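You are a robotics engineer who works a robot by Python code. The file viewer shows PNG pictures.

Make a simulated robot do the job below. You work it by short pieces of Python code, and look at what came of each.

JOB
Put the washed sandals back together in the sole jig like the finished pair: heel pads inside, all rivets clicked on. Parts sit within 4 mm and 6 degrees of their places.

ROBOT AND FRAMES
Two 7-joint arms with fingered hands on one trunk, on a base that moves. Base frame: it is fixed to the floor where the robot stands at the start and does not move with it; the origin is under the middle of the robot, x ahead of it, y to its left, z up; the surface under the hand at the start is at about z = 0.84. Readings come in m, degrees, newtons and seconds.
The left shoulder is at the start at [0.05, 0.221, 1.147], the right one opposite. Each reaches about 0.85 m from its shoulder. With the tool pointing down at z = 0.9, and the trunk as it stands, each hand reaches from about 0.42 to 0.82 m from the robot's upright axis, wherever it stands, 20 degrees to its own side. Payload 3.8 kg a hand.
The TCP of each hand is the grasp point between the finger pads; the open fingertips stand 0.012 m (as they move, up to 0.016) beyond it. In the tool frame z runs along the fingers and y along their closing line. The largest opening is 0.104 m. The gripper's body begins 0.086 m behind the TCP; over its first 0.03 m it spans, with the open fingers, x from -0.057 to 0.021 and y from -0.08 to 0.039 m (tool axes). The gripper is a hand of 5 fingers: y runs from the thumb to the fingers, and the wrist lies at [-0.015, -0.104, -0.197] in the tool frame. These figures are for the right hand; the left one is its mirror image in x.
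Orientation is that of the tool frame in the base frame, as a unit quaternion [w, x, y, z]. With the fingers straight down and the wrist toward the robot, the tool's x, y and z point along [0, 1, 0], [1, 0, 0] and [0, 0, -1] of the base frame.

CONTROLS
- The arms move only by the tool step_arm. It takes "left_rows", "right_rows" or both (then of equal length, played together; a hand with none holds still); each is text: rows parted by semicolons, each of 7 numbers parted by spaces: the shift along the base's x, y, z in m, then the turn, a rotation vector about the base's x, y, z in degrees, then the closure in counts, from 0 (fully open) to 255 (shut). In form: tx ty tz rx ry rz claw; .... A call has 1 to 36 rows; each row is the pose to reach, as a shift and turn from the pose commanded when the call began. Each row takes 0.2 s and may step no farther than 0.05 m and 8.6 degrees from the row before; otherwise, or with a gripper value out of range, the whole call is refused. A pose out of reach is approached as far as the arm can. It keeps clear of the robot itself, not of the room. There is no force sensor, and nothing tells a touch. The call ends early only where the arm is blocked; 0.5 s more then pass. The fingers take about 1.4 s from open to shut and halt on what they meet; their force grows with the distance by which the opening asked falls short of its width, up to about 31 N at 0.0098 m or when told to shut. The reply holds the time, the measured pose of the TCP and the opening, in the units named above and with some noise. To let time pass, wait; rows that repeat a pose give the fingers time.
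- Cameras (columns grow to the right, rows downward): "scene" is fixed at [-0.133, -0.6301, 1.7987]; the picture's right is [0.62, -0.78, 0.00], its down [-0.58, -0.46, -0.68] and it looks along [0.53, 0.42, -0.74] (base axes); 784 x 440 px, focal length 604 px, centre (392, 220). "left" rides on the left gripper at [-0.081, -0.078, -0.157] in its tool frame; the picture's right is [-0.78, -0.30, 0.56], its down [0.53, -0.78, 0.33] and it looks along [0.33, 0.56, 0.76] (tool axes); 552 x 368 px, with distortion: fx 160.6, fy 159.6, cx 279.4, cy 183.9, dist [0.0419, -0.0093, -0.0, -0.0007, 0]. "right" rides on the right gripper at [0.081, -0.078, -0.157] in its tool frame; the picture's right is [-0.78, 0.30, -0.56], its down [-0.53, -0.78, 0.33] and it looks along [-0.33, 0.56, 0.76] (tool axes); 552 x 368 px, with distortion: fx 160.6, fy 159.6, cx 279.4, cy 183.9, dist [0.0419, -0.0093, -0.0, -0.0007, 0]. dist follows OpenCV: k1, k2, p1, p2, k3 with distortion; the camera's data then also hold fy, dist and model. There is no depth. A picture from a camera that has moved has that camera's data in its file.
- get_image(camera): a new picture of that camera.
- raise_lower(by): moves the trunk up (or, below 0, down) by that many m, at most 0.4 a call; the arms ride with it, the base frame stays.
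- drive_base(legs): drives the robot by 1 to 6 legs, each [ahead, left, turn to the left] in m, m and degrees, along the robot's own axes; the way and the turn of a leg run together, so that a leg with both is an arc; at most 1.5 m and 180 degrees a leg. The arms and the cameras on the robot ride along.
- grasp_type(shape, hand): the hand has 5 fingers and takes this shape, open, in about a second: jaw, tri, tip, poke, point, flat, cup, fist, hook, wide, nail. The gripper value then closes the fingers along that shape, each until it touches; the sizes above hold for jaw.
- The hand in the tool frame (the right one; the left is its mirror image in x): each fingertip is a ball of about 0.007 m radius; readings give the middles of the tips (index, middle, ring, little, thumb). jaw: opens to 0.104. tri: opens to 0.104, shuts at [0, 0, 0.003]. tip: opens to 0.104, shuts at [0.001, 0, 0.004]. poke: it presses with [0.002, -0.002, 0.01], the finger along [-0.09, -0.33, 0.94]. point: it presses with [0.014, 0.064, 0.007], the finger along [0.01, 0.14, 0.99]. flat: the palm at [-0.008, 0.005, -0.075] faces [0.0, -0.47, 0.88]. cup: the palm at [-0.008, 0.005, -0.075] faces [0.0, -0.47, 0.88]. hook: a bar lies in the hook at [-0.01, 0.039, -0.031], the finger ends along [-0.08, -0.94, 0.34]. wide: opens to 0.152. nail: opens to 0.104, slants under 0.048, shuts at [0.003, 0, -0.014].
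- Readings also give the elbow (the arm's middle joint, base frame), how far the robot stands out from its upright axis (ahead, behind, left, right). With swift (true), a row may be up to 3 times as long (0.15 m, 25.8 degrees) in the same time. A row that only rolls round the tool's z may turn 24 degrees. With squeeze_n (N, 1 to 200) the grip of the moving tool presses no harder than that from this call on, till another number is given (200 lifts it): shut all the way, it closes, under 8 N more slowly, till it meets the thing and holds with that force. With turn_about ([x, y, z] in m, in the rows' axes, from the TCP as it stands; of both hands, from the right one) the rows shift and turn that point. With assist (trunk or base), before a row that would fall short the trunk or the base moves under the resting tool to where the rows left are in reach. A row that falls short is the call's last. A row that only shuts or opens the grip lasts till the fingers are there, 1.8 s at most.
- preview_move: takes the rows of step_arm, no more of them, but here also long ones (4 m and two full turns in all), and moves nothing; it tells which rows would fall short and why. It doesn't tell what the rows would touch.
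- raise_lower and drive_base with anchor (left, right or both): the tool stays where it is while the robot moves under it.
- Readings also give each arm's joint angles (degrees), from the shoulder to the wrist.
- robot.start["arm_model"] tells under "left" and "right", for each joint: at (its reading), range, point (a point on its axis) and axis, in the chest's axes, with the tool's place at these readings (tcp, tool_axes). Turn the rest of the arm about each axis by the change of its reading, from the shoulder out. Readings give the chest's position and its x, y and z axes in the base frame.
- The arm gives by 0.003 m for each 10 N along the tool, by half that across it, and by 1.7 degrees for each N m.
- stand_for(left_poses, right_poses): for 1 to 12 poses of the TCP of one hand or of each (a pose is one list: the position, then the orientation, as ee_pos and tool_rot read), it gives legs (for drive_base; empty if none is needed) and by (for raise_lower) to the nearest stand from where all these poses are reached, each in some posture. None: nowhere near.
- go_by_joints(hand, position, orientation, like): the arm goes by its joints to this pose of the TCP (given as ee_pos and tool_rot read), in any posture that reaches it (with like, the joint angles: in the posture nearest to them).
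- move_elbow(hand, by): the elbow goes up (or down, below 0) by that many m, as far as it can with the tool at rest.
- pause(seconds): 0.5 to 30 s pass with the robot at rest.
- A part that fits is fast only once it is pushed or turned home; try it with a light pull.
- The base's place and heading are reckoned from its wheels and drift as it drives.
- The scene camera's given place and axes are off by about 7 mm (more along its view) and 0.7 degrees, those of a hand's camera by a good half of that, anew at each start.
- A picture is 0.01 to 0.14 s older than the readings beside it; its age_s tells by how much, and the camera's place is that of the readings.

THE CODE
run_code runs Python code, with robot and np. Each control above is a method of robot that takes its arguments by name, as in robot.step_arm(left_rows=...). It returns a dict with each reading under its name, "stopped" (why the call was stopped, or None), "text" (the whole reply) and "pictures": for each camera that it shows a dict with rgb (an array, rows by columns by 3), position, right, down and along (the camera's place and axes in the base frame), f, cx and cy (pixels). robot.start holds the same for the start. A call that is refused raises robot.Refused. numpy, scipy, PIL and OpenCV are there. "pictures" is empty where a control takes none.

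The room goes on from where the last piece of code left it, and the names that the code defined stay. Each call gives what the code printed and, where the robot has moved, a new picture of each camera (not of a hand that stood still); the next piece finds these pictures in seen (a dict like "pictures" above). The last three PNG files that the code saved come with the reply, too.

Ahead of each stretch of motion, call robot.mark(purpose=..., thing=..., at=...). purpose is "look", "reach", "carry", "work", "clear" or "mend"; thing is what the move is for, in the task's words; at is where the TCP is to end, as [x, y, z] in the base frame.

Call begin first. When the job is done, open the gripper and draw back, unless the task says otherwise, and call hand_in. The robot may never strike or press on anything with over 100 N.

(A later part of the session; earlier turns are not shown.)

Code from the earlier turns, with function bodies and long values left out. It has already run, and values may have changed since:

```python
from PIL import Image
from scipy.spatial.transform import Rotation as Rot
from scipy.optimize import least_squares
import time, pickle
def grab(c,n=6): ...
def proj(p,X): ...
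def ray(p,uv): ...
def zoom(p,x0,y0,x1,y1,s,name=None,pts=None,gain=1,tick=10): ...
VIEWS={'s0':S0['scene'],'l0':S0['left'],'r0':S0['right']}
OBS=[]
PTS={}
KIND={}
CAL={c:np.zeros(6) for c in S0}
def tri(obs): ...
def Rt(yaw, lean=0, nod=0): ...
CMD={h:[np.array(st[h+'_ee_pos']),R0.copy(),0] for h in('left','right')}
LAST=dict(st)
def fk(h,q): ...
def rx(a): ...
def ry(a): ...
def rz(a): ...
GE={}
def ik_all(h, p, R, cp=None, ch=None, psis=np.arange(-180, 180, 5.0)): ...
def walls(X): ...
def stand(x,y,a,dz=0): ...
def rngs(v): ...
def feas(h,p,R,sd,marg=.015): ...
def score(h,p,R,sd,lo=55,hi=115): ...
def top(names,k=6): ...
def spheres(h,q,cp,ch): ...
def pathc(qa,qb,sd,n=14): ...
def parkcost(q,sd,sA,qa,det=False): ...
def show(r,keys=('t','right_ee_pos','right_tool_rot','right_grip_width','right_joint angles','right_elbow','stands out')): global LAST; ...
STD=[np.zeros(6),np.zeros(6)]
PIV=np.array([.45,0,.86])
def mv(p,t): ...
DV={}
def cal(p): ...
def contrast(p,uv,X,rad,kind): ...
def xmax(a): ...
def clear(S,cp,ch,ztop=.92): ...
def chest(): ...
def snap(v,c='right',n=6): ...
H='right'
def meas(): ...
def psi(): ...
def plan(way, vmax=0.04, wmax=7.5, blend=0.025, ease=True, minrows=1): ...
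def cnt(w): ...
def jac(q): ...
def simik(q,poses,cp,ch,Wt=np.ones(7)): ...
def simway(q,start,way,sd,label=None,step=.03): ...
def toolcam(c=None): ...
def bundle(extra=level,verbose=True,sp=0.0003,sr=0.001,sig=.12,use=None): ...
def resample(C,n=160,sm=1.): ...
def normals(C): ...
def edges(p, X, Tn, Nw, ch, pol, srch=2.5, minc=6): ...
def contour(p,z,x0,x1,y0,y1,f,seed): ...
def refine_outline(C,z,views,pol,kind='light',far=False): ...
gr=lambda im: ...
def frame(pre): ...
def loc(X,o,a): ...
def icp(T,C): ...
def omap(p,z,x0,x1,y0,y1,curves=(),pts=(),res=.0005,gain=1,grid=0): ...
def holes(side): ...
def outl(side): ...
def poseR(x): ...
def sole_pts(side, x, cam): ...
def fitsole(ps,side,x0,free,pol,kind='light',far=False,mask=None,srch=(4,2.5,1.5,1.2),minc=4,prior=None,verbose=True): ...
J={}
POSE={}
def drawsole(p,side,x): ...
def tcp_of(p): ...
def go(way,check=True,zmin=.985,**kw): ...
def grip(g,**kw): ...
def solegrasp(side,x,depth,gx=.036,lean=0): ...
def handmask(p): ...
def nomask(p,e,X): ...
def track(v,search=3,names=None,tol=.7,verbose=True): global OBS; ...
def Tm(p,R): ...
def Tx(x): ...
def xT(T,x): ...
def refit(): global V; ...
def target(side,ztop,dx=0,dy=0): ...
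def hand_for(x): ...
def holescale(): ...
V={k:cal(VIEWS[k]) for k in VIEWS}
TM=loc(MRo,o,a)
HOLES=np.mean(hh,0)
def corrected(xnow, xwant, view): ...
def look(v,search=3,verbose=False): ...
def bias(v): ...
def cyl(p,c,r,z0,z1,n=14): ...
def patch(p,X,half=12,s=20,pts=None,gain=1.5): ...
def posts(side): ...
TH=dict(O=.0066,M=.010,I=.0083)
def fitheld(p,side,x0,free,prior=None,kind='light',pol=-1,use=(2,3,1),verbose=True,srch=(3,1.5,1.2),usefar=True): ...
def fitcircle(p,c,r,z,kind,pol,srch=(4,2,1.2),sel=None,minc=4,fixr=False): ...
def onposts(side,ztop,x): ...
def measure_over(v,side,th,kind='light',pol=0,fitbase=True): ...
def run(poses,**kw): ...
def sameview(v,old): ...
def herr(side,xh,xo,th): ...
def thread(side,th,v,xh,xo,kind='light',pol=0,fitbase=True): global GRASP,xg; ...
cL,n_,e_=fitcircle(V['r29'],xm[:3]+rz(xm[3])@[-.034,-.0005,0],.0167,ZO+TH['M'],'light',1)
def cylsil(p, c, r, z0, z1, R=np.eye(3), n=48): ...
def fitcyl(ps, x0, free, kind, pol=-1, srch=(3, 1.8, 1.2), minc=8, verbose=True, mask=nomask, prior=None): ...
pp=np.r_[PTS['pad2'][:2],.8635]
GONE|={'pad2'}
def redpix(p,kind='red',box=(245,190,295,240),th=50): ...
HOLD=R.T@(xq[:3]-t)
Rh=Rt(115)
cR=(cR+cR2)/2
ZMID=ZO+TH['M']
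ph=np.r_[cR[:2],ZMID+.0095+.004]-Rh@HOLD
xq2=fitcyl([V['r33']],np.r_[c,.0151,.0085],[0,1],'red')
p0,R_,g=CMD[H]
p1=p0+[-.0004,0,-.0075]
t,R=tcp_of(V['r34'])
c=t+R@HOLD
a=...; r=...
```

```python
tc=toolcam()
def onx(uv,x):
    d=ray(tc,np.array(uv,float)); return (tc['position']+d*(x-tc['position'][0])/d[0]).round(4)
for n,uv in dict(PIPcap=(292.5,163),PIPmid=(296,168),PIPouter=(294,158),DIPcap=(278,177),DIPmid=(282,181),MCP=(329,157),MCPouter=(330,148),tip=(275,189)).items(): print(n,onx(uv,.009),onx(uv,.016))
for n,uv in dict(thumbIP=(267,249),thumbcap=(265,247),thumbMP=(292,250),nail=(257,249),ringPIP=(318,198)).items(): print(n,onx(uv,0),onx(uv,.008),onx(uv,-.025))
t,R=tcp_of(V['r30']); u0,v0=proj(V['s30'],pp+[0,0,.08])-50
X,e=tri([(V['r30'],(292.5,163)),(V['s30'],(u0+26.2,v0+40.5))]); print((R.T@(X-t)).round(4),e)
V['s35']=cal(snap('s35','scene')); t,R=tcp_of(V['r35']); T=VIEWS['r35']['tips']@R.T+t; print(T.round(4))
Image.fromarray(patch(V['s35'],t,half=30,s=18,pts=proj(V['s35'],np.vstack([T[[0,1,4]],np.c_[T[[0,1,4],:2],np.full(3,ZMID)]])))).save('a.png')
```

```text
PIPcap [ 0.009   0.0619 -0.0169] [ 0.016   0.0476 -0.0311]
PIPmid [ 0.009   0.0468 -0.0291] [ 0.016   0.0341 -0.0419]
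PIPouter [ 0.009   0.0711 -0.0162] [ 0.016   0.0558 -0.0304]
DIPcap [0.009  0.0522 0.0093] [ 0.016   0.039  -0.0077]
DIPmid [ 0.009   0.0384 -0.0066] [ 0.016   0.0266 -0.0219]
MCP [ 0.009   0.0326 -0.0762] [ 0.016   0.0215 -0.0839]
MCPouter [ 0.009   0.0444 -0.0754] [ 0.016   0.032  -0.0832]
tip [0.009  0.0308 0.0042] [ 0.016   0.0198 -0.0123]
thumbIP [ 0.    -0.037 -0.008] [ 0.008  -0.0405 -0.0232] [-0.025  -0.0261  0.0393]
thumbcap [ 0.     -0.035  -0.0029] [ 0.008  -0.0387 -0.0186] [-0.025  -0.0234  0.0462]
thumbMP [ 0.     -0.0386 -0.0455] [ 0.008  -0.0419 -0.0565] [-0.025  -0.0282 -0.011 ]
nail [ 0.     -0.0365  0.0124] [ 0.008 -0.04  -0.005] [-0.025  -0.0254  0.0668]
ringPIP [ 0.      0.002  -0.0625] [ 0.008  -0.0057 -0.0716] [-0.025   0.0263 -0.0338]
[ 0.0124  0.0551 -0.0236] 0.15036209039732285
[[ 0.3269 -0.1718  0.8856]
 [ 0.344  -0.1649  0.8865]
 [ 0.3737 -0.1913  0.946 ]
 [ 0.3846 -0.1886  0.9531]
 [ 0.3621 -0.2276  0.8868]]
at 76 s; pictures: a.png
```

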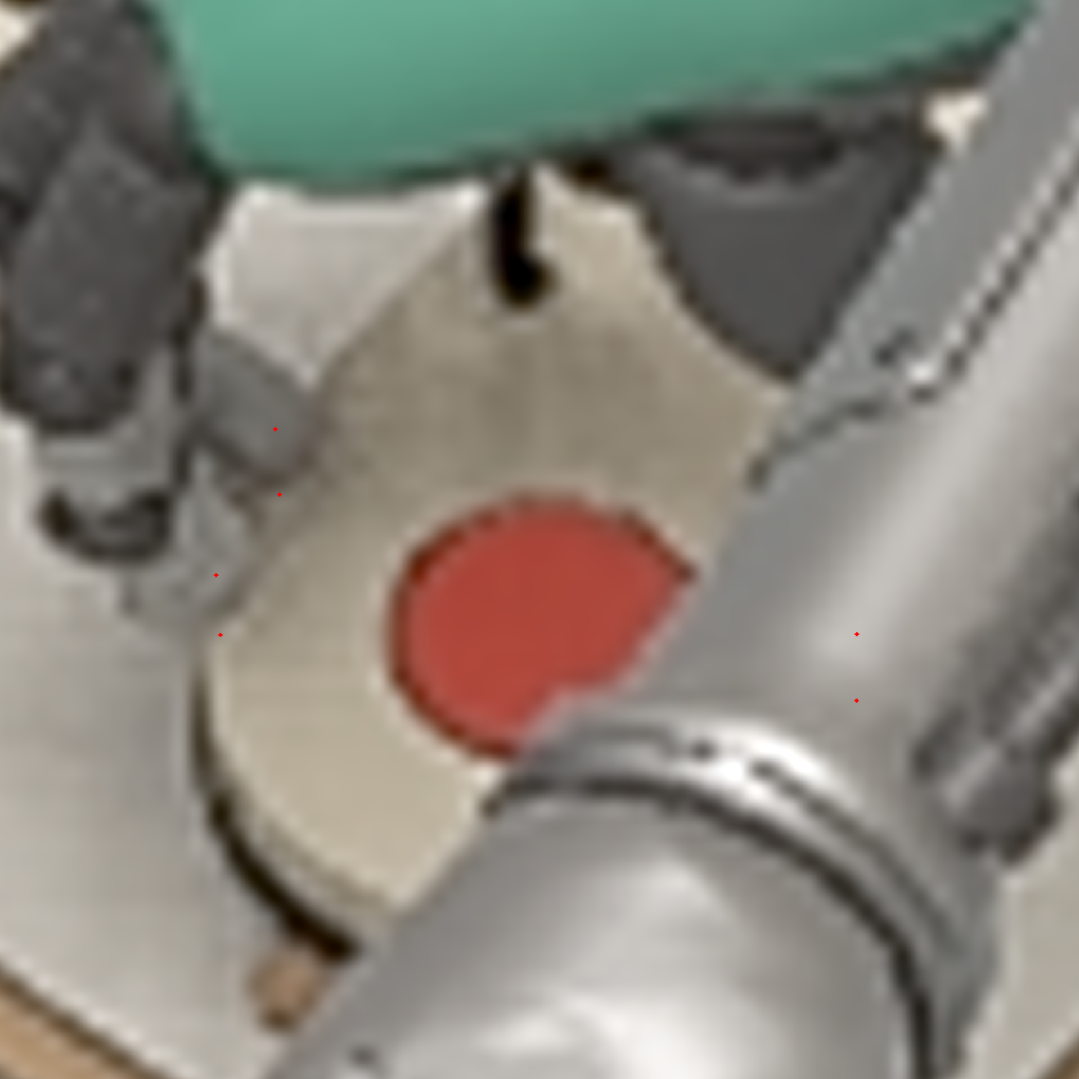

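```python
HP=np.array([[.009,.047,-.028,.011],[-.009,.05,-.03,.011],[.012,.028,-.08,.012],[-.046,.022,-.08,.012],[-.028,.02,-.04,.011],[-.042,.015,-.048,.011],[-.045,-.04,-.11,.013],[.081,-.078,-.157,.03],[0,-.04,-.045,.02]])
def backwall(p,R):
    X=HP[:,:3]@R.T+p; return (0.845+(-.167-X[:,1])*.053-X[:,0]-HP[:,3]).min()
pp=np.r_[PTS['pad1'][:2],.8635]; sd=chest()
for y1,ln in((-42,4),(-35,4),(-48,6),(-42,-4)):
    R1=Rt(y1,ln); print(y1,ln,'wall',backwall(pp,R1).round(3),'wrist',(pp+R1@GE[H]['w']).round(3))
    q=LAST['right_joint angles']; cur=(CMD[H][0],CMD[H][1])
    for n,xy,z,R2 in(('pad1',PTS['pad1'][:2],.864,R1),('heelL',cL[:2],.888,Rt(100,ln)),('IR',(.683,-.005),.87,Rt(92,-4)),('JR',(.42,-.196),.885,Rt(92,-4))):
        way=[((*cur[0][:2],.915),cur[1]),((*xy,.915),R2),((*xy,z),R2)]
        q=simway(q,cur,way,sd,n); cur=(np.array(way[-1][0]),R2)
```

```text
-42 4 wall 0.014 wrist [ 0.685 -0.119  1.059]
pad1     elbow zmin 1.117 ymin -0.34 end [ 0.36 -0.12  1.13] margin 4 (j2) q [-41. 122.   2.  41. 116. -48.  63.]
heelL    elbow zmin 1.122 ymin -0.34 end [ 0.11 -0.34  1.12] margin 9 (j2) q [ 89. 138. -81. 129. 135. -72. -71.]
IR       elbow zmin 1.046 ymin -0.34 end [ 0.36 -0.15  1.05] margin 9 (j2) q [ 87.  70. -59.  39. 110. -85. -81.]
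JR       elbow zmin 1.050 ymin -0.34 end [ 0.1  -0.34  1.13] margin 7 (j2) q [ 87. 139. -84. 106. 138. -74. -90.]
-35 4 wall 0.011 wrist [ 0.68  -0.131  1.059]
pad1     elbow zmin 1.117 ymin -0.34 end [ 0.36 -0.15  1.13] margin 4 (j2) q [-38. 117.   8.  43. 107. -47.  58.]
heelL    elbow zmin 1.119 ymin -0.34 end [ 0.11 -0.34  1.12] margin 9 (j2) q [ 90. 138. -81. 129. 134. -72. -71.]
IR       elbow zmin 1.047 ymin -0.34 end [ 0.36 -0.15  1.05] margin 9 (j2) q [ 88.  70. -61.  39. 111. -85. -81.]
JR       elbow zmin 1.051 ymin -0.34 end [ 0.1  -0.34  1.12] margin 7 (j2) q [ 88. 139. -85. 106. 138. -74. -90.]
-48 6 wall 0.018 wrist [ 0.685 -0.113  1.058]
pad1     elbow zmin 1.117 ymin -0.34 end [ 0.37 -0.11  1.14] margin 4 (j2) q [-42. 126.  -6.  41. 124. -47.  69.]
heelL    elbow zmin 1.126 ymin -0.34 end [ 0.11 -0.34  1.13] margin 10 (j2) q [ 87. 137. -80. 127. 136. -72. -71.]
IR       elbow zmin 1.045 ymin -0.34 end [ 0.36 -0.15  1.04] margin 10 (j2) q [ 87.  70. -58.  39. 110. -85. -81.]
JR       elbow zmin 1.049 ymin -0.34 end [ 0.1  -0.34  1.13] margin 7 (j2) q [ 85. 140. -84. 106. 139. -73. -91.]
-42 -4 wall 0.011 wrist [ 0.703 -0.098  1.061]
pad1     elbow zmin 1.096 ymin -0.34 end [ 0.38 -0.09  1.1 ] margin 4 (j2) q [-58. 125.  15.  25. 117. -58.  55.]
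heelL    elbow zmin 1.102 ymin -0.34 end [ 0.08 -0.34  1.11] margin 4 (j2) q [ 93. 143. -82. 133. 131. -68. -74.]
IR       elbow zmin 1.047 ymin -0.34 end [ 0.36 -0.15  1.05] margin 4 (j2) q [ 88.  70. -62.  39. 112. -85. -81.]
JR       elbow zmin 1.052 ymin -0.34 end [ 0.1  -0.34  1.12] margin 7 (j2) q [ 88. 139. -85. 106. 137. -75. -89.]
at 76 s; pictures: none, as the robot has not moved
```

```python
Rp=Rt(-45,5)
robot.mark(purpose='reach',thing='heel pad',at=pp.round(3).tolist())
p0,R_,g=CMD[H]
r=go([(p0+[0,0,.045],R_,g,.025),((pp[0]-.04,pp[1],.925),Rp,cnt(.042)),(pp+[-.004,0,.02],Rp,cnt(.042),.02)]); print(r['right_fingertips'])
look('r36',verbose=True); V['s36']=cal(snap('s36','scene'))
xp1=fitcyl([V['r36']],[*PTS['pad1'][:2],.8605,.015,.0085],[0,1,3],'red'); t,R=tcp_of(V['r36']); print(t.round(4),backwall(t,R))
zoom(V['r36'],180,110,380,300,6,'a.png',gain=1.3,pts=cyl(V['r36'],xp1,xp1[3],xp1[2]-xp1[4],xp1[2]))
zoom(V['s36'],430,100,530,200,9,'b.png',gain=1.2)
```

```text
t 81.8 stop None pos [ 0.7793 -0.1691  0.8858] err [ 1.6 -1.8  2.3] rot [ 0.06  0.56 -0.01] w 0.0418 psi 150.7 elbow [0.3599, -0.1233, 1.1459] q [-36.4, 123.6, -3.3, 42.3, 117.5, -49.8, 65.7]
[[0.009, 0.0272, 0.0044], [-0.0083, 0.029, 0.0043], [-0.025, -0.006, -0.056], [-0.0356, -0.0082, -0.0623], [0.0007, -0.0295, 0.0034]]
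r36 2 ['r2', 'pad1'] [-2.6  0.1 -1.6 -0.7 -1.2  1.1]
cyl [ 0.7821 -0.167   0.8605  0.0147  0.0085] n [36] med 0.16
[ 0.7776 -0.1647  0.885 ] 0.019667872009791375
at 82 s; pictures: scene, right, a.png, b.png
```

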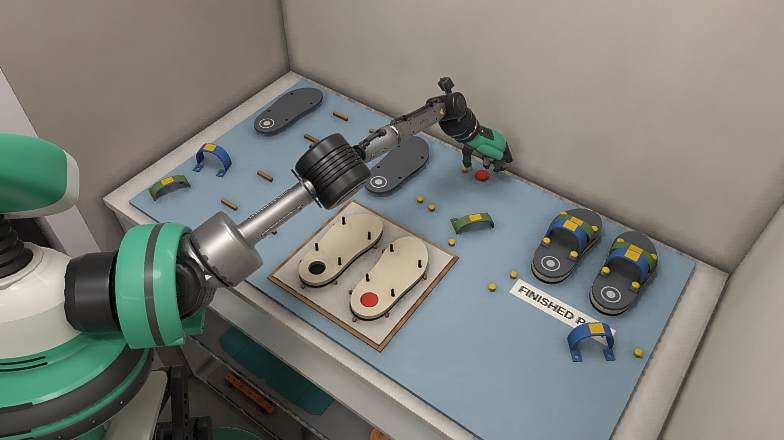

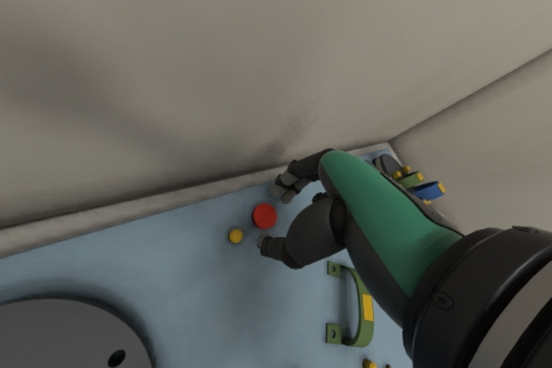

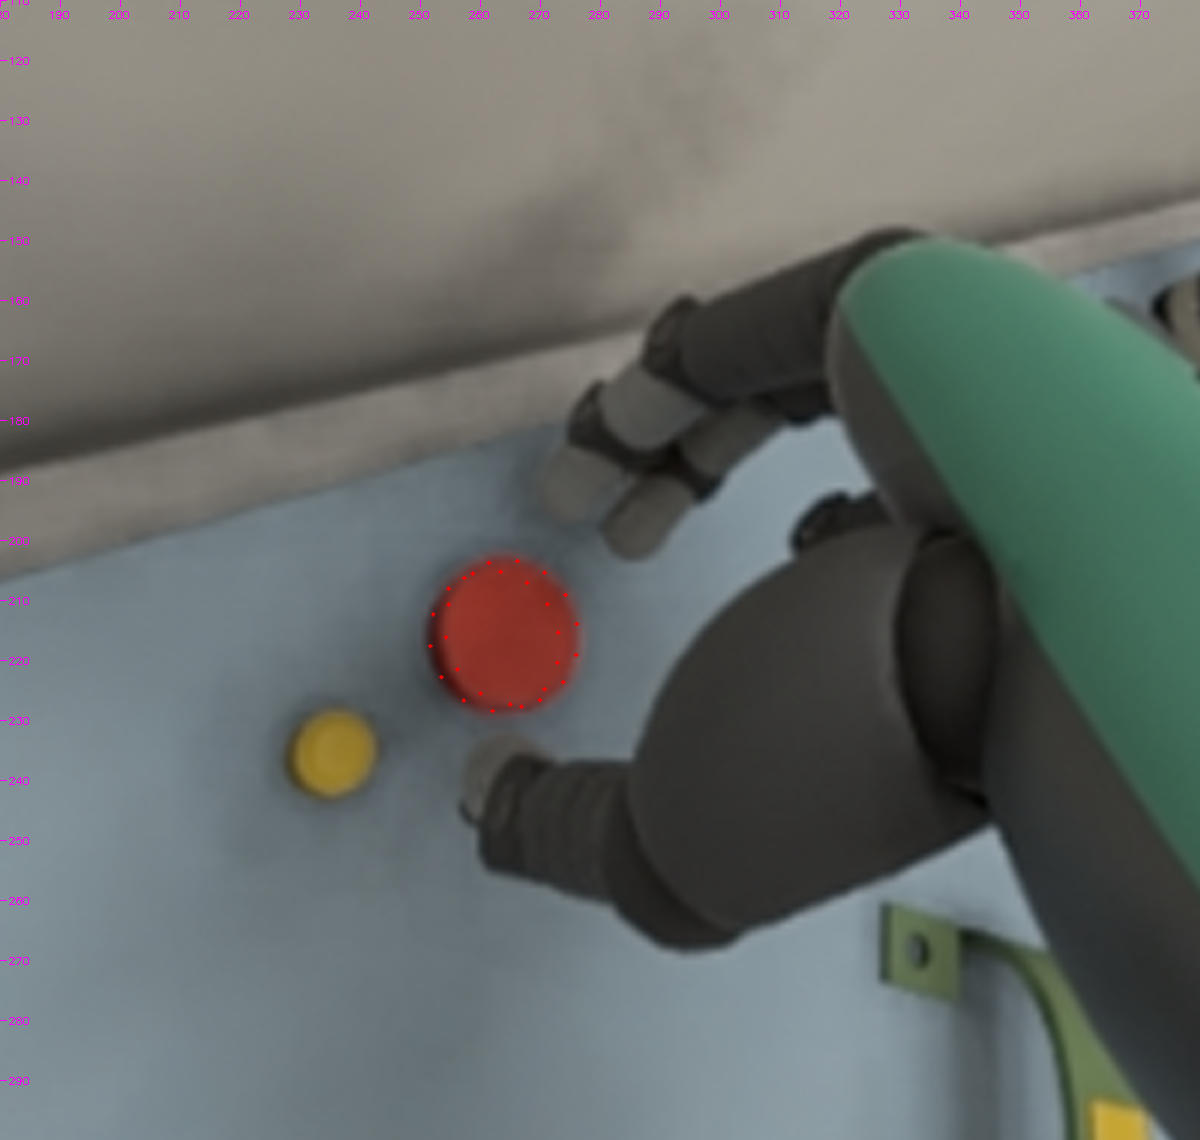

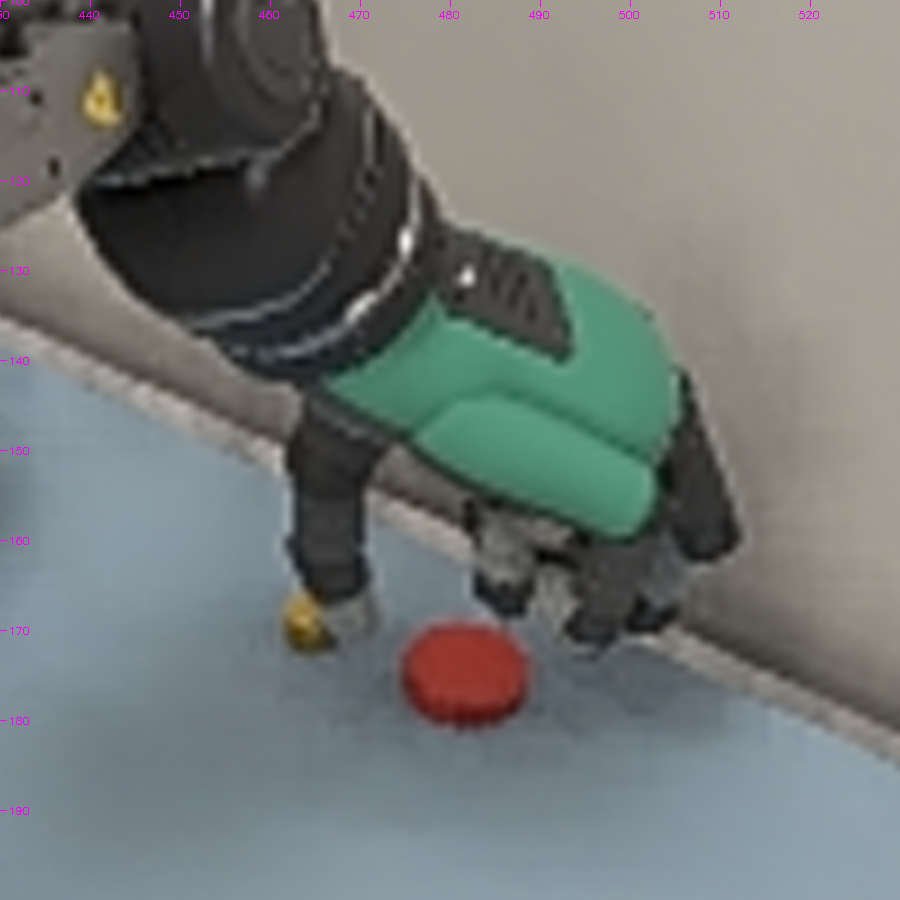

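```python
def addmark(n,X,kind,rad): PTS[n]=np.array(X,float); KIND[n]=(kind,rad)
BAK=pickle.dumps((PTS,CAL,STD,DV,OBS,POSE,J,TM,HOLES))
old={n:PTS[n].copy() for n in PTS}
print([ (v,sum(o[0]==v for o in OBS)) for v in VIEWS if VIEWS[v]['name']=='right'])
track('r36',search=5,tol=1.2)
t0=time.time()
for i in range(3): SD=bundle(verbose=(99 if i==2 else 0),sp=.0005,sr=.0015)
print(time.time()-t0)
A=np.array([old[n] for n in SD]); B=np.array([PTS[n] for n in SD])
def simil(A,B):
    s=least_squares(lambda x:((A-PIV)@Rot.from_rotvec(x[3:6]).as_matrix().T*(1+x[6])+PIV+x[:3]-B).ravel(),np.zeros(7),x_scale=1e-3); return s.x,np.abs(s.fun).max()
sx,e=simil(A,B); print(sx.round(4),e)
```

```text
[('r0', 31), ('r1', 23), ('r2', 15), ('r3', 12), ('r4', 5), ('r5', 5), ('r6', 3), ('r7', 3), ('r8', 10), ('r9', 10), ('r10', 10), ('r11', 11), ('r12', 6), ('r13', 4), ('r14', 4), ('r15', 10), ('r16', 11), ('r17', 11), ('r18', 3), ('r19', 0), ('r20', 7), ('r21', 7), ('r22', 8), ('r23', 7), ('r24', 6), ('r25', 8), ('r26', 0), ('r27', 8), ('r28', 8), ('r29', 7), ('r30', 9), ('r31', 8), ('r32', 9), ('r33', 5), ('r34', 5), ('r35', 5), ('r36', 2)]
r36 2 ['r2', 'pad1'] [-2.6  0.1 -1.6 -0.7 -1.2  1.1]
scene [-4.  -6.1 -6.6] [-0.49  0.54 -0.23] sd [1.4 1.2 1. ] [0.05 0.07 0.07]
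right [ 3.   1.1 14.9] [-0.21  0.24  0.14] sd [0.4 0.3 0.7] [0.03 0.03 0.03]
stand 0 [-0.4  4.7  0. ] [-0.    0.01  0.57]
stand 1 [-0.1 -0.9 -0.2] [-0.01  0.    0.08]
s0 36 rms 0.1 [] 
l0 29 rms 0.07 [] [-0.1 -0.1 -0.4  0.4  0.6 -1.1]
r0 31 rms 0.1 [] [-0.3  0.   0.4 -1.6 -1.1 -0.2]
l1 18 rms 0.09 [] [ 0.2  0.1  0.4 -0.4 -0.6  1.1]
r1 23 rms 0.12 [('r3', [-0.5, 0.4])] [-0.   0.1  0.  -1.  -0.3 -1.3]
r2 15 rms 0.09 [] [-0.2  0.6  1.1 -0.3 -1.5  0.9]
r3 12 rms 0.07 [] [ 0.4  0.4  0.6  0.4  0.3 -1.2]
r4 5 rms 0.05 [] [-0.3 -0.4  0.1  2.  -0.6 -1.2]
r5 5 rms 0.04 [] [ 0.1  0.5 -0.3 -1.1  0.1 -0.7]
r6 3 rms 0.02 [] [-0.1 -0.3  0.6  0.9 -0.2  0.4]
r7 3 rms 0.01 [] [-0.2 -0.3  0.6  0.9 -0.2  0.5]
r8 10 rms 0.06 [] [-0.  -0.  -0.6 -1.7  0.9  1.2]
r9 10 rms 0.09 [] [0.5 0.4 0.3 1.6 0.4 0.4]
r10 10 rms 0.07 [] [-0.1  0.1  0.4 -0.5 -0.4 -0.7]
r11 11 rms 0.13 [] [-0.3  0.6 -0.5  0.1  0.5  0.2]
r12 6 rms 0.05 [] [ 0.1  0.2 -0.5  1.3 -0.2  0.5]
r13 4 rms 0.03 [] [ 0.4 -0.5  0.   1.2  0.1 -0.8]
r14 4 rms 0.03 [] [ 0.4 -0.7  0.4  1.4  0.3 -0.9]
r15 10 rms 0.14 [] [-0.1  1.2  0.  -0.9  1.3  1.7]
r16 11 rms 0.12 [] [ 0.4 -0.3  0.1 -2.1  0.3  0.3]
r17 11 rms 0.13 [] [ 0.5 -0.  -0.  -1.6  0.5  0.5]
r18 3 rms 0.02 [] [-0.7  0.4 -0.7 -1.5 -0.5  0.2]
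r20 7 rms 0.07 [] [ 0.4 -0.6 -0.   2.2  0.5 -1.8]
r21 7 rms 0.17 [] [-0.7  0.5 -0.4 -0.7 -1.1 -0.1]
r22 8 rms 0.17 [] [ 0.7 -0.3 -0.4 -1.   1.5  2.8]
r23 7 rms 0.13 [] [-0.2 -0.1  0.5 -1.1 -0.5  1. ]
r24 6 rms 0.13 [] [ 0.1 -0.7  0.6 -1.5  0.6  0.8]
r25 8 rms 0.06 [] [ 1.4  0.7 -0.4 -0.3  1.2 -0.6]
r27 8 rms 0.09 [] [ 0.6 -0.5  1.  -0.7  0.3 -0.4]
r28 8 rms 0.14 [] [-0.4  0.  -0.7 -0.4 -0.4  0. ]
r29 7 rms 0.09 [] [-0.6 -0.1 -0.6 -0.2  0.3  0.2]
r30 9 rms 0.09 [] [-0.1 -0.3  0.   2.5 -0.3  0.1]
r31 8 rms 0.13 [] [ 0.1  0.5 -0.5  1.8 -2.  -2.2]
r32 9 rms 0.12 [] [-0.4  0.1 -0.8  0.9  0.2 -0.1]
r33 5 rms 0.06 [] [ 0.6  0.7  0.  -1.6  0.4  0.9]
r34 5 rms 0.08 [] [-0.  -0.1  1.1  1.4  0.7 -0.1]
r35 5 rms 0.1 [] [-0.8 -0.7 -1.   0.5 -0.1 -0.5]
r36 2 rms 0.13 [] [-1.1  0.1 -0.4 -0.3 -1.3  0.3]
5.337979555130005
[-0.0006 -0.0009  0.0005  0.0002  0.0008 -0.0001 -0.0003] 0.0006604240070864353
at 82 s; pictures: none, as the robot has not moved
```

```python
def simap(X): return (np.asarray(X)-PIV)@Rot.from_rotvec(sx[3:6]).as_matrix().T*(1+sx[6])+PIV+sx[:3]
for n in PTS:
    if n not in SD: PTS[n]=simap(PTS[n])
for D_ in(POSE,J):
    for n in D_: D_[n][:3]=simap(D_[n][:3]); D_[n][3]+=sx[5]
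cL[:2]=simap(np.r_[cL[:2],ZMID])[:2]; cR[:2]=simap(np.r_[cR[:2],ZMID])[:2]
ZO=(POSE['OL'][2]+POSE['OR'][2])/2; ZMID=ZO+TH['M']; ZM=np.mean([PTS[f'r{i}'][2] for i in range(1,8)])-.0047
V={k:cal(VIEWS[k]) for k in VIEWS}; print(ZO,ZM,PTS['pad1'])
ZP=ZM+.0095
xp1=fitcyl([V['r36']],[*PTS['pad1'][:2],ZP,.015,.0085],[0,1,3],'red'); t,R=tcp_of(V['r36']); print(t.round(4),backwall(t,R))
p1=CMD[H][0]+(np.r_[xp1[:2],ZM+.0125]-R@np.array([0,.0005,0])-t)
r=go([(p1+[0,0,.01],Rp,cnt(.042),.012),(p1,Rp,cnt(.042),.01)])
GONE|={'pad1'}
r=grip(255,squeeze_n=8); print(r['right_fingertips'])
look('r37',verbose=True); t,R=tcp_of(V['r37']); print(t.round(4),(np.array(r['right_fingertips'])@R.T+t).round(4))
xq=fitcyl([V['r37']],np.r_[xp1[:3],.0151,.0085],[0,1],'red'); HOLD=R.T@(xq[:3]-t); print(HOLD,redpix(V['r37']))
zoom(V['r37'],230,160,320,260,11,'a.png',gain=1.3,pts=cyl(V['r37'],xq,xq[3],xq[2]-xq[4],xq[2]))
```

```text
0.8655061014179521 0.8514641406427987 [ 0.78128015 -0.16832416  0.85594268]
cyl [ 0.7815 -0.1681  0.861   0.0147  0.0085] n [37] med 0.15
[ 0.7774 -0.1666  0.8847] 0.019966200010088097
t 83.2 stop None pos [ 0.7824 -0.1683  0.8656] err [0.9 0.1 2.9] rot [-0.12  0.35  0.23] w 0.0419 psi 152.2 elbow [0.3649, -0.1187, 1.1364] q [-41.6, 123.2, -0.7, 40.3, 118.4, -48.1, 66.0]
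t 84.5 stop None pos [ 0.7823 -0.1682  0.8652] err [0.8 0.2 2.5] rot [-0.01  0.4   0.08] w 0.0253 psi 152.2 elbow [0.3632, -0.1166, 1.1335] q [-41.7, 123.2, -0.6, 40.2, 118.5, -48.1, 65.9]
[[0.0085, 0.0177, 0.0041], [-0.0085, 0.0202, 0.0042], [-0.0251, -0.0067, -0.0571], [-0.0353, -0.0082, -0.063], [0.0004, -0.0195, 0.003]]
r37 1 ['r2'] [-1.9  0.1 -0.2 -0.2 -1.5  0.4]
[ 0.7809 -0.1658  0.8653] [[ 0.7997 -0.172   0.8619]
 [ 0.7895 -0.1858  0.8604]
 [ 0.7555 -0.1823  0.9202]
 [ 0.7469 -0.1888  0.9253]
 [ 0.7675 -0.1516  0.8625]]
cyl [ 0.7805 -0.1677  0.861   0.0151  0.0085] n [12] med 0.07
[-0.0019948   0.00104448  0.00423113] (array([272.02353655, 215.8498613 ]), np.float32(543.25214))
at 85 s; pictures: scene, right, a.png
```

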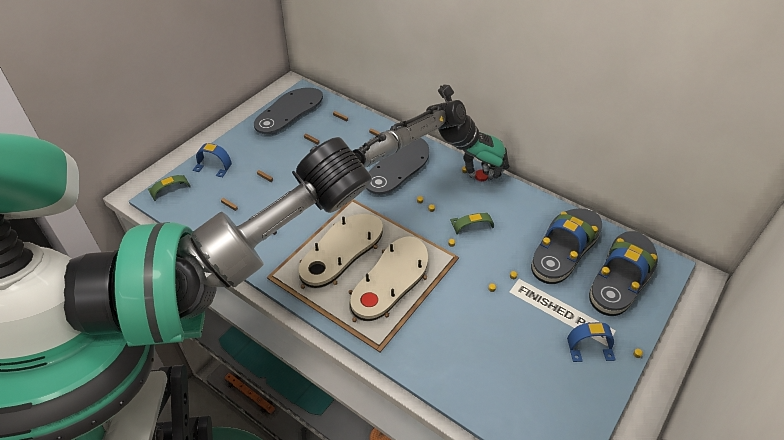

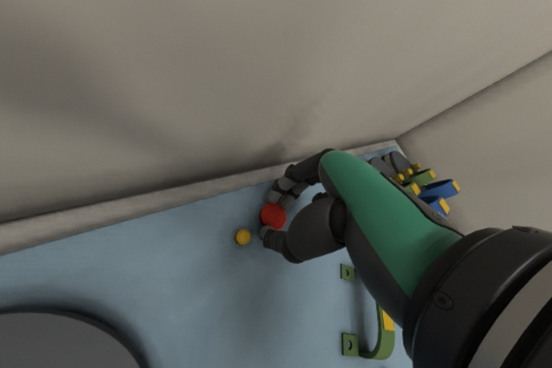

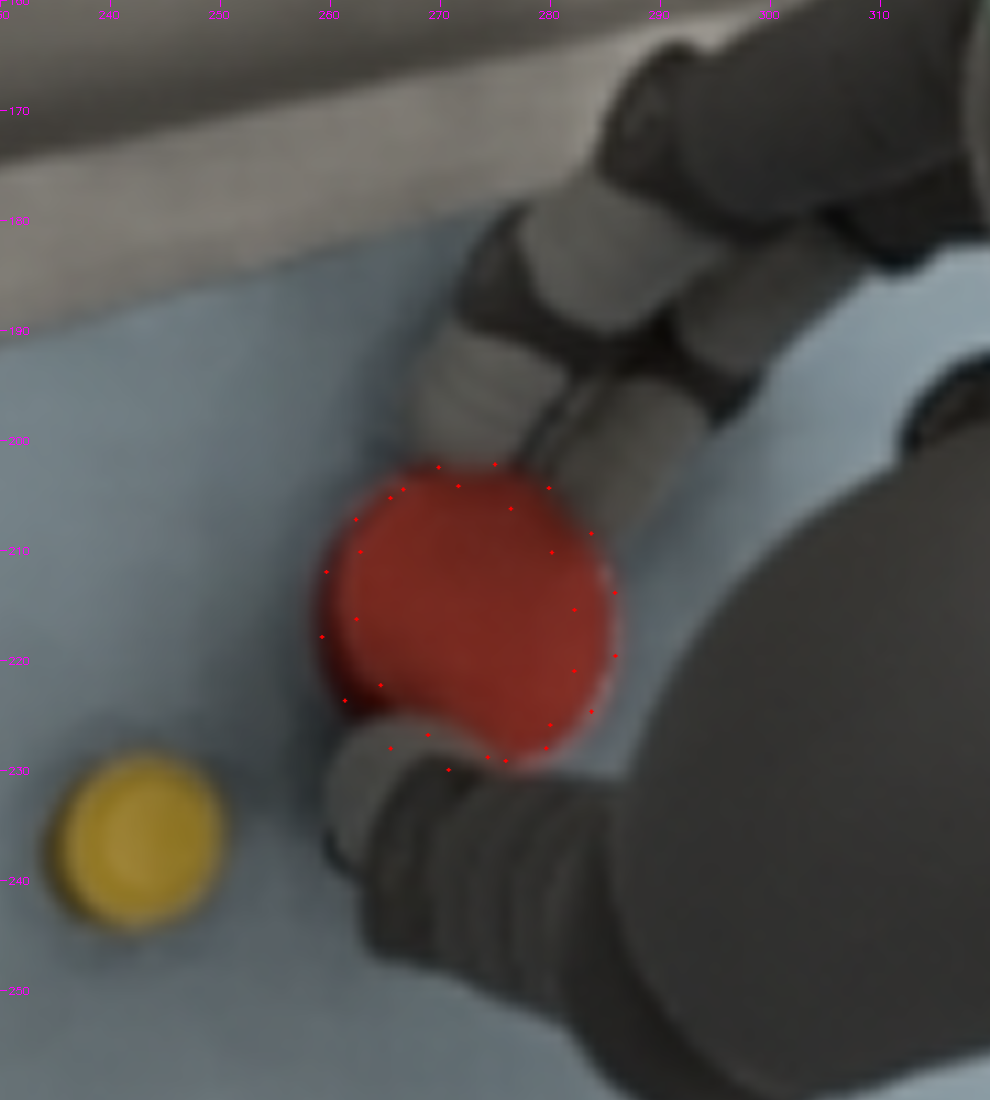

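```python
ref=redpix(V['r37']); Rh=Rt(100,5); ph=np.r_[cL[:2],ZMID+.0095+.004]-Rh@HOLD
robot.mark(purpose='carry',thing='heel pad into the left midsole',at=(ph-[0,0,.003]).round(3).tolist())
p0,R_,g=CMD[H]
r=run([(p0+[0,0,.006],R_,255),(p0+[-.003,0,.016],R_,255)])
now=redpix(grab('right',2)); print(ref,now)
assert np.linalg.norm(now[0]-ref[0])<2.5
r=go([(p0+[-.03,.003,.055],R_,255),((*ph[:2],.92),Rh,255),(ph-[.001,0,.001],Rh,255,.012)]); print(r['right_fingertips'])
look('r38',verbose=True); print(redpix(V['r38'])); t,R=tcp_of(V['r38']); c=t+R@HOLD; print('pad pred',c.round(4),'off',(c[:2]-cL[:2]).round(4),'gap',c[2]-.0095-ZMID)
zoom(V['r38'],235,180,305,250,14,'a.png',gain=1.2,pts=np.vstack([cyl(V['r38'],c,.0151,c[2]-.0085,c[2]),cyl(V['r38'],cL,.0167,ZMID,ZMID,30)]))
```

```text
t 86.0 stop None pos [ 0.7805 -0.1695  0.8811] err [ 2.  -1.1  2.4] rot [0.1  0.45 0.09] w 0.0235 psi 150.3 elbow [0.3636, -0.1244, 1.1417] q [-38.0, 123.1, -1.7, 41.0, 117.3, -49.7, 65.3]
(array([272.02353655, 215.8498613 ]), np.float32(543.25214)) (array([272.63946462, 215.0290554 ]), np.float32(494.99576))
t 91.2 stop None pos [ 0.3406 -0.0732  0.8952] err [2.4 1.1 2.8] rot [-0.13 -0.18 -0.11] w 0.0237 psi 99.7 elbow [0.1091, -0.3422, 1.122] q [89.4, 137.9, -79.6, 128.3, 135.1, -73.4, -69.7]
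[[0.0079, 0.0172, 0.0041], [-0.0084, 0.0187, 0.0046], [-0.0252, -0.0039, -0.0658], [-0.0375, -0.0061, -0.0704], [0.0004, -0.0195, 0.003]]
r38 7 ['IL_C', 'pL_FR', 'pL_RR', 'pL_H', 'pR_FL', 'pR_RL', 'pR_H'] [ 0.3  0.6 -0.4 -1.3  0.4  0.1]
(array([272.23648412, 214.91373112]), np.float32(537.70483))
pad pred [ 0.3417 -0.0719  0.8904] off [0.0011 0.0011] gap 0.005395429043768218
at 91 s; pictures: scene, right, a.png
```

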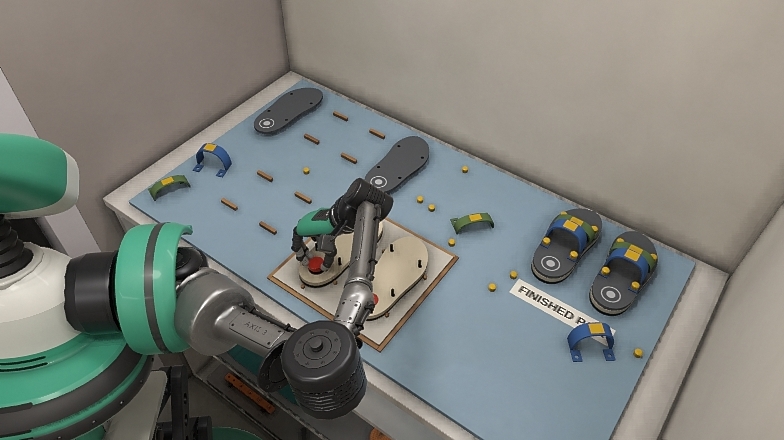

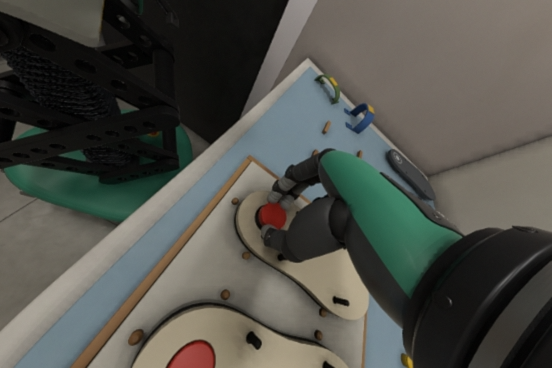

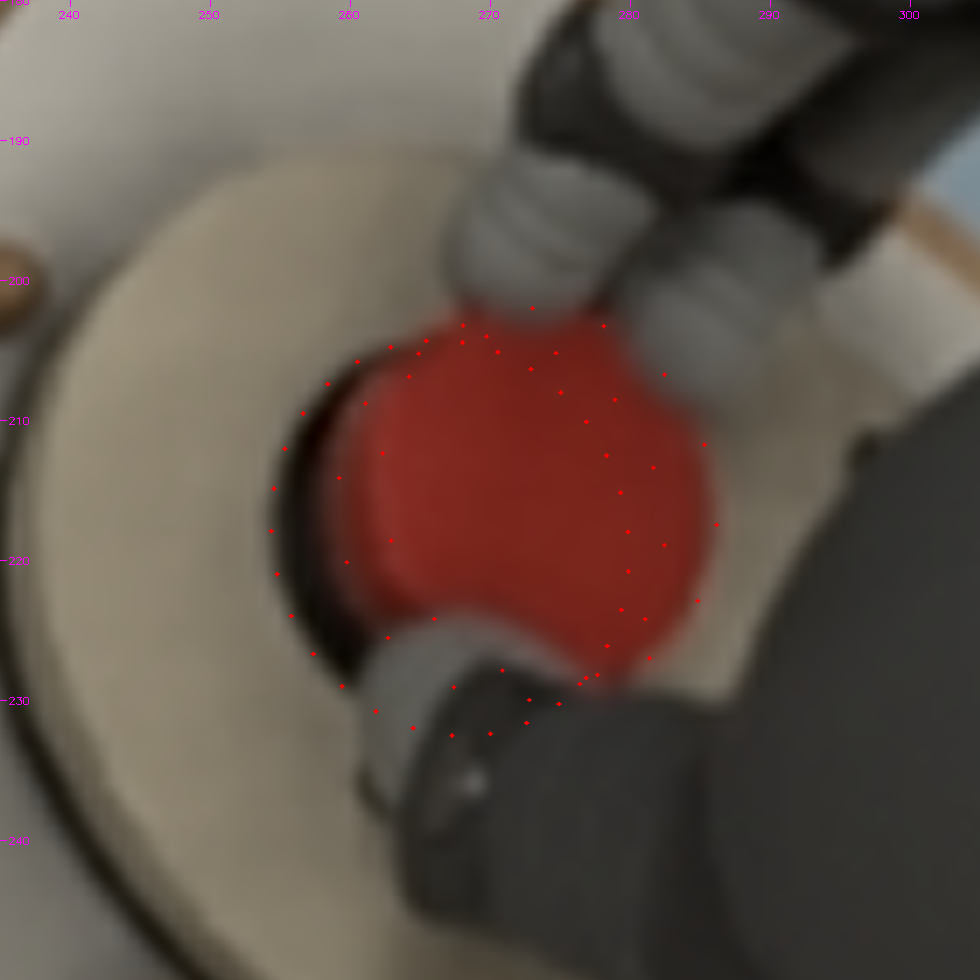

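```python
HOLD=HOLD+[0,.0005,0]; c=t+R@HOLD; d=np.r_[cL[:2]-c[:2],0]
p0,R_,g=CMD[H]; p1=p0+d+[0,0,-.005]
r=run([(p0+d+[0,0,-.002],R_,255),(p1,R_,255)])
look('r39'); t,R=tcp_of(V['r39']); c=t+R@HOLD; print('pad pred',c.round(4),'off',(c[:2]-cL[:2]).round(4),'gap',c[2]-.0095-ZMID)
a=zoom(V['r39'],235,180,305,250,10,gain=1.2,pts=cyl(V['r39'],cL,.0167,ZMID,ZMID,30))
if np.linalg.norm(c[:2]-cL[:2])<.0011:
    robot.mark(purpose='clear',thing='heel pad',at=(p1+[0,0,.04]).round(3).tolist())
    r=grip(cnt(.042)); look('r40')
    a=np.hstack([a,zoom(V['r40'],235,180,305,250,10,gain=1.2,pts=cyl(V['r40'],cL,.0167,ZMID,ZMID,30))])
Image.fromarray(a).save('a.png')
```

```text
t 91.9 stop None pos [ 0.3389 -0.0758  0.8896] err [1.7 0.  2.2] rot [-0.   -0.28 -0.12] w 0.0234 psi 100.1 elbow [0.1071, -0.3424, 1.1205] q [89.4, 138.4, -80.7, 128.5, 134.7, -72.9, -70.6]
pad pred [ 0.3399 -0.0738  0.8859] off [-0.0007 -0.0009] gap 0.0009172026593032845
at 92 s; pictures: scene, right, a.png
```

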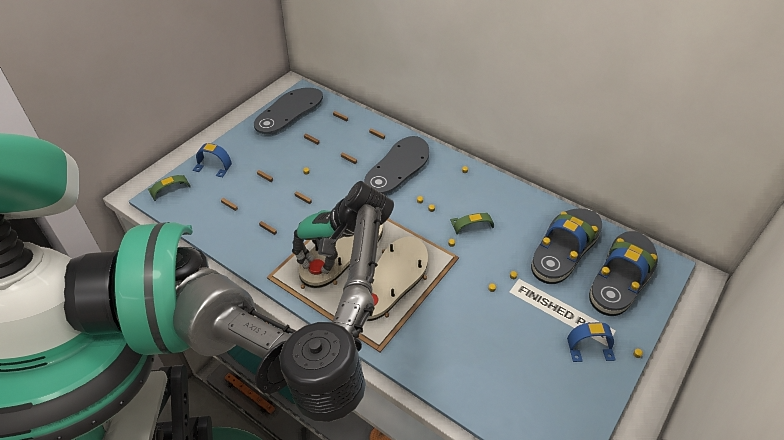

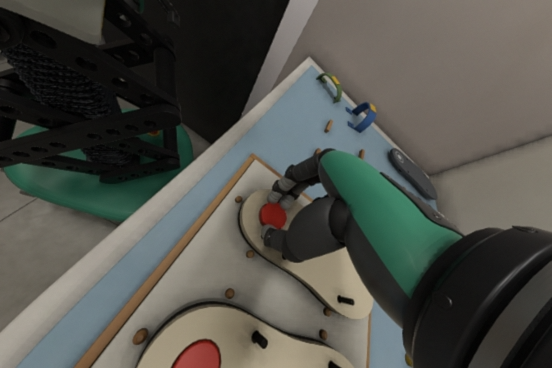

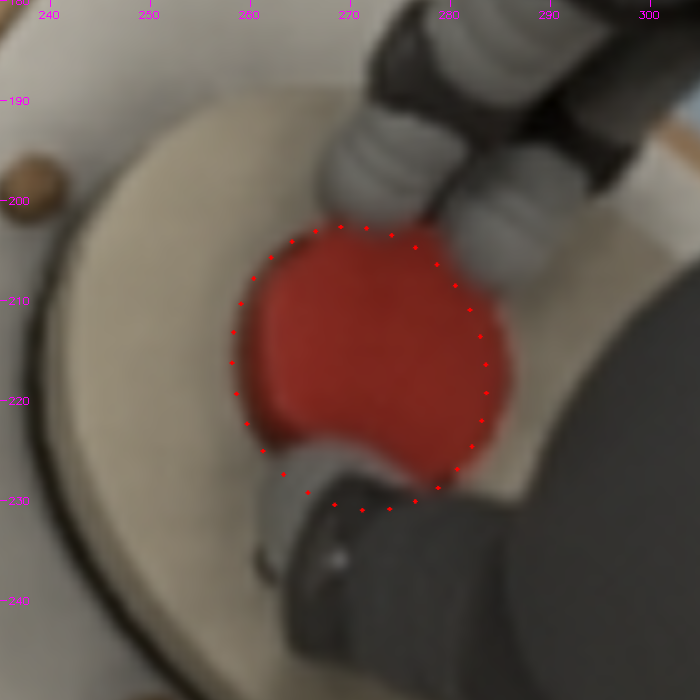

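```python
p0,R_,g=CMD[H]; p1=p0+[.0009,.0008,.0003]
r=run([(p1,R_,255)])
look('r39'); t,R=tcp_of(V['r39']); c=t+R@HOLD; print('pad pred',c.round(4),'off',(c[:2]-cL[:2]).round(4),'gap',c[2]-.0095-ZMID)
a=zoom(V['r39'],235,180,305,250,10,gain=1.2,pts=cyl(V['r39'],cL,.0167,ZMID,ZMID,30))
if np.linalg.norm(c[:2]-cL[:2])<.0011:
    robot.mark(purpose='clear',thing='heel pad',at=(p1+[0,0,.04]).round(3).tolist())
    r=grip(cnt(.042)); look('r40')
    a=np.hstack([a,zoom(V['r40'],235,180,305,250,10,gain=1.2,pts=cyl(V['r40'],cL,.0167,ZMID,ZMID,30))])
Image.fromarray(a).save('a.png')
```

```text
t 92.3 stop None pos [ 0.3404 -0.0743  0.8902] err [2.3 0.7 2.5] rot [-0.13 -0.18 -0.11] w 0.0234 psi 100.1 elbow [0.1069, -0.3394, 1.1186] q [89.3, 138.0, -80.6, 128.3, 134.7, -72.8, -70.3]
pad pred [ 0.3408 -0.0726  0.8857] off [0.0002 0.0003] gap 0.0006623164883109434
t 94.0 stop None pos [ 0.3403 -0.0736  0.8914] err [2.2 1.4 3.7] rot [-0.   -0.28 -0.12] w 0.044 psi 100.0 elbow [0.1069, -0.3394, 1.1186] q [89.4, 138.0, -80.5, 128.3, 134.8, -72.8, -70.3]
at 94 s; pictures: scene, right, a.png
```

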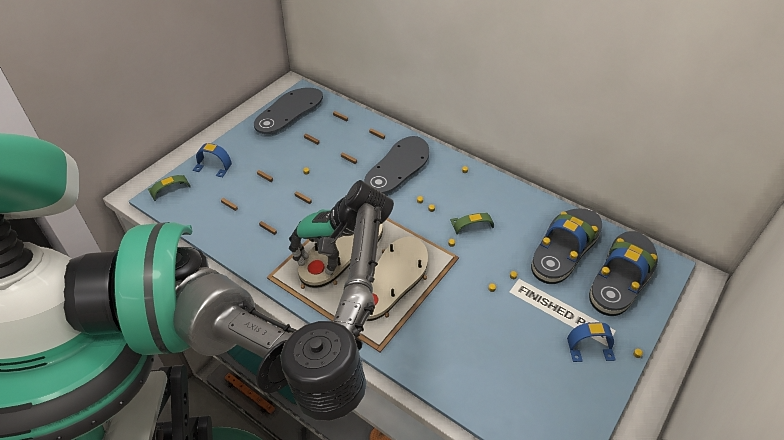

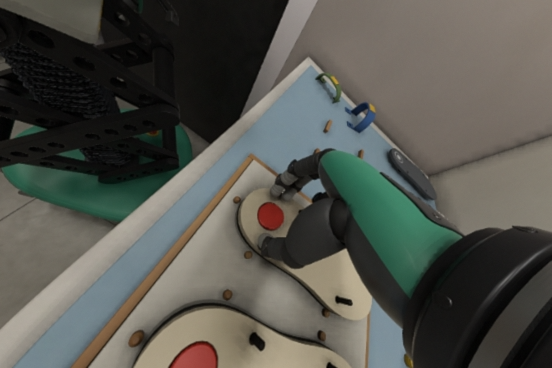

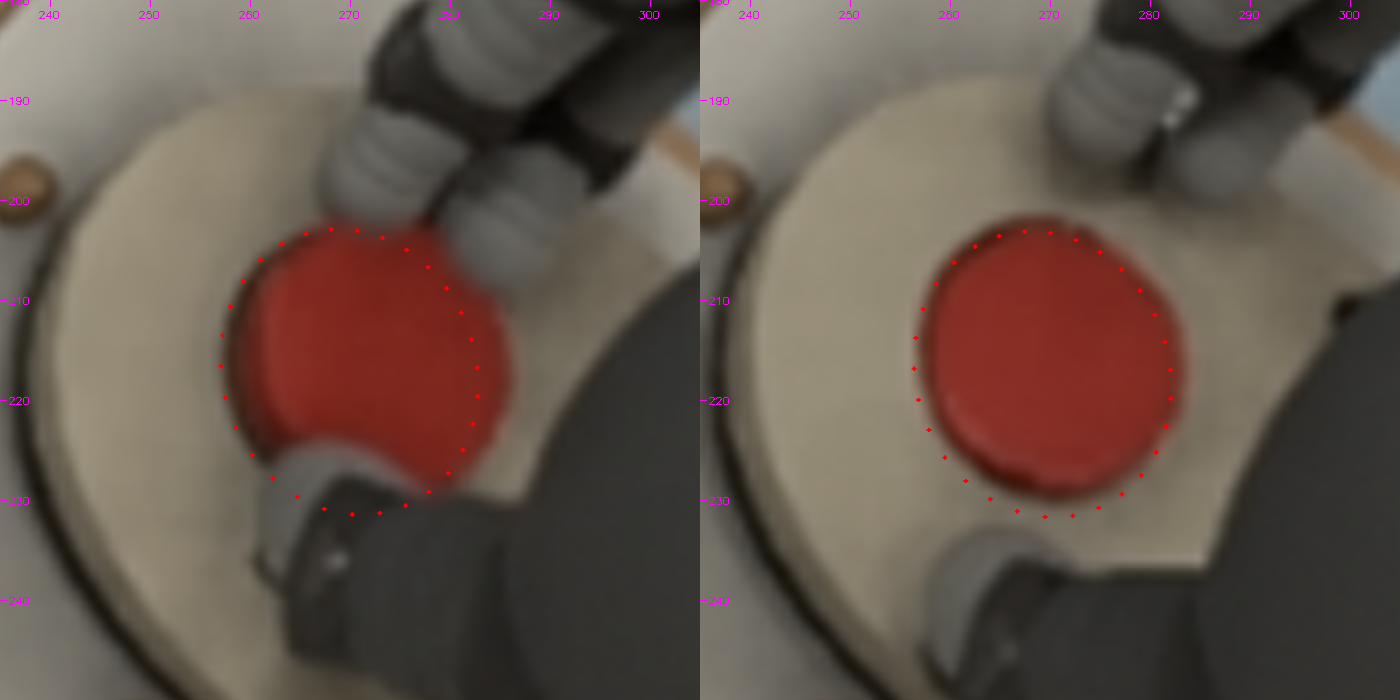

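```python
V['s40']=cal(snap('s40','scene'))
xm=fitsole([V['r40']],'L',np.r_[POSE['ML'][:2],ZMID,POSE['ML'][3],0,0,TH['M'],0],[0,1,3],0,far=True,mask=nomask); print(POSE['ML'][:3])
c2=xm[:3]+rz(xm[3])@[-.034,-.0005,0]; print(c2,cL)
a=patch(V['s40'],np.r_[cL[:2],ZMID],half=16,s=20,gain=1.2); b=patch(V['s36'],np.r_[cR[:2],ZMID],half=16,s=20,gain=1.2)
Image.fromarray(np.hstack([a,b])).save('a.png')
zoom(V['r40'],245,190,295,240,22,'b.png',gain=1.4,pts=cyl(V['r40'],c2,.0167,ZMID,ZMID,30))
```

```text
L [ 0.3748 -0.0695  0.8755] yaw/roll/pitch [0.9 0.  0. ] t,grow [10.  0.] n [27] med px 0.09 sd [0.2 0.3 2.4]
[ 0.37427559 -0.0714627   0.87623821]
[ 0.34086195 -0.07055534  0.8755061 ] [ 0.34057501 -0.07295695  0.01675074]
at 94 s; pictures: a.png, b.png
```

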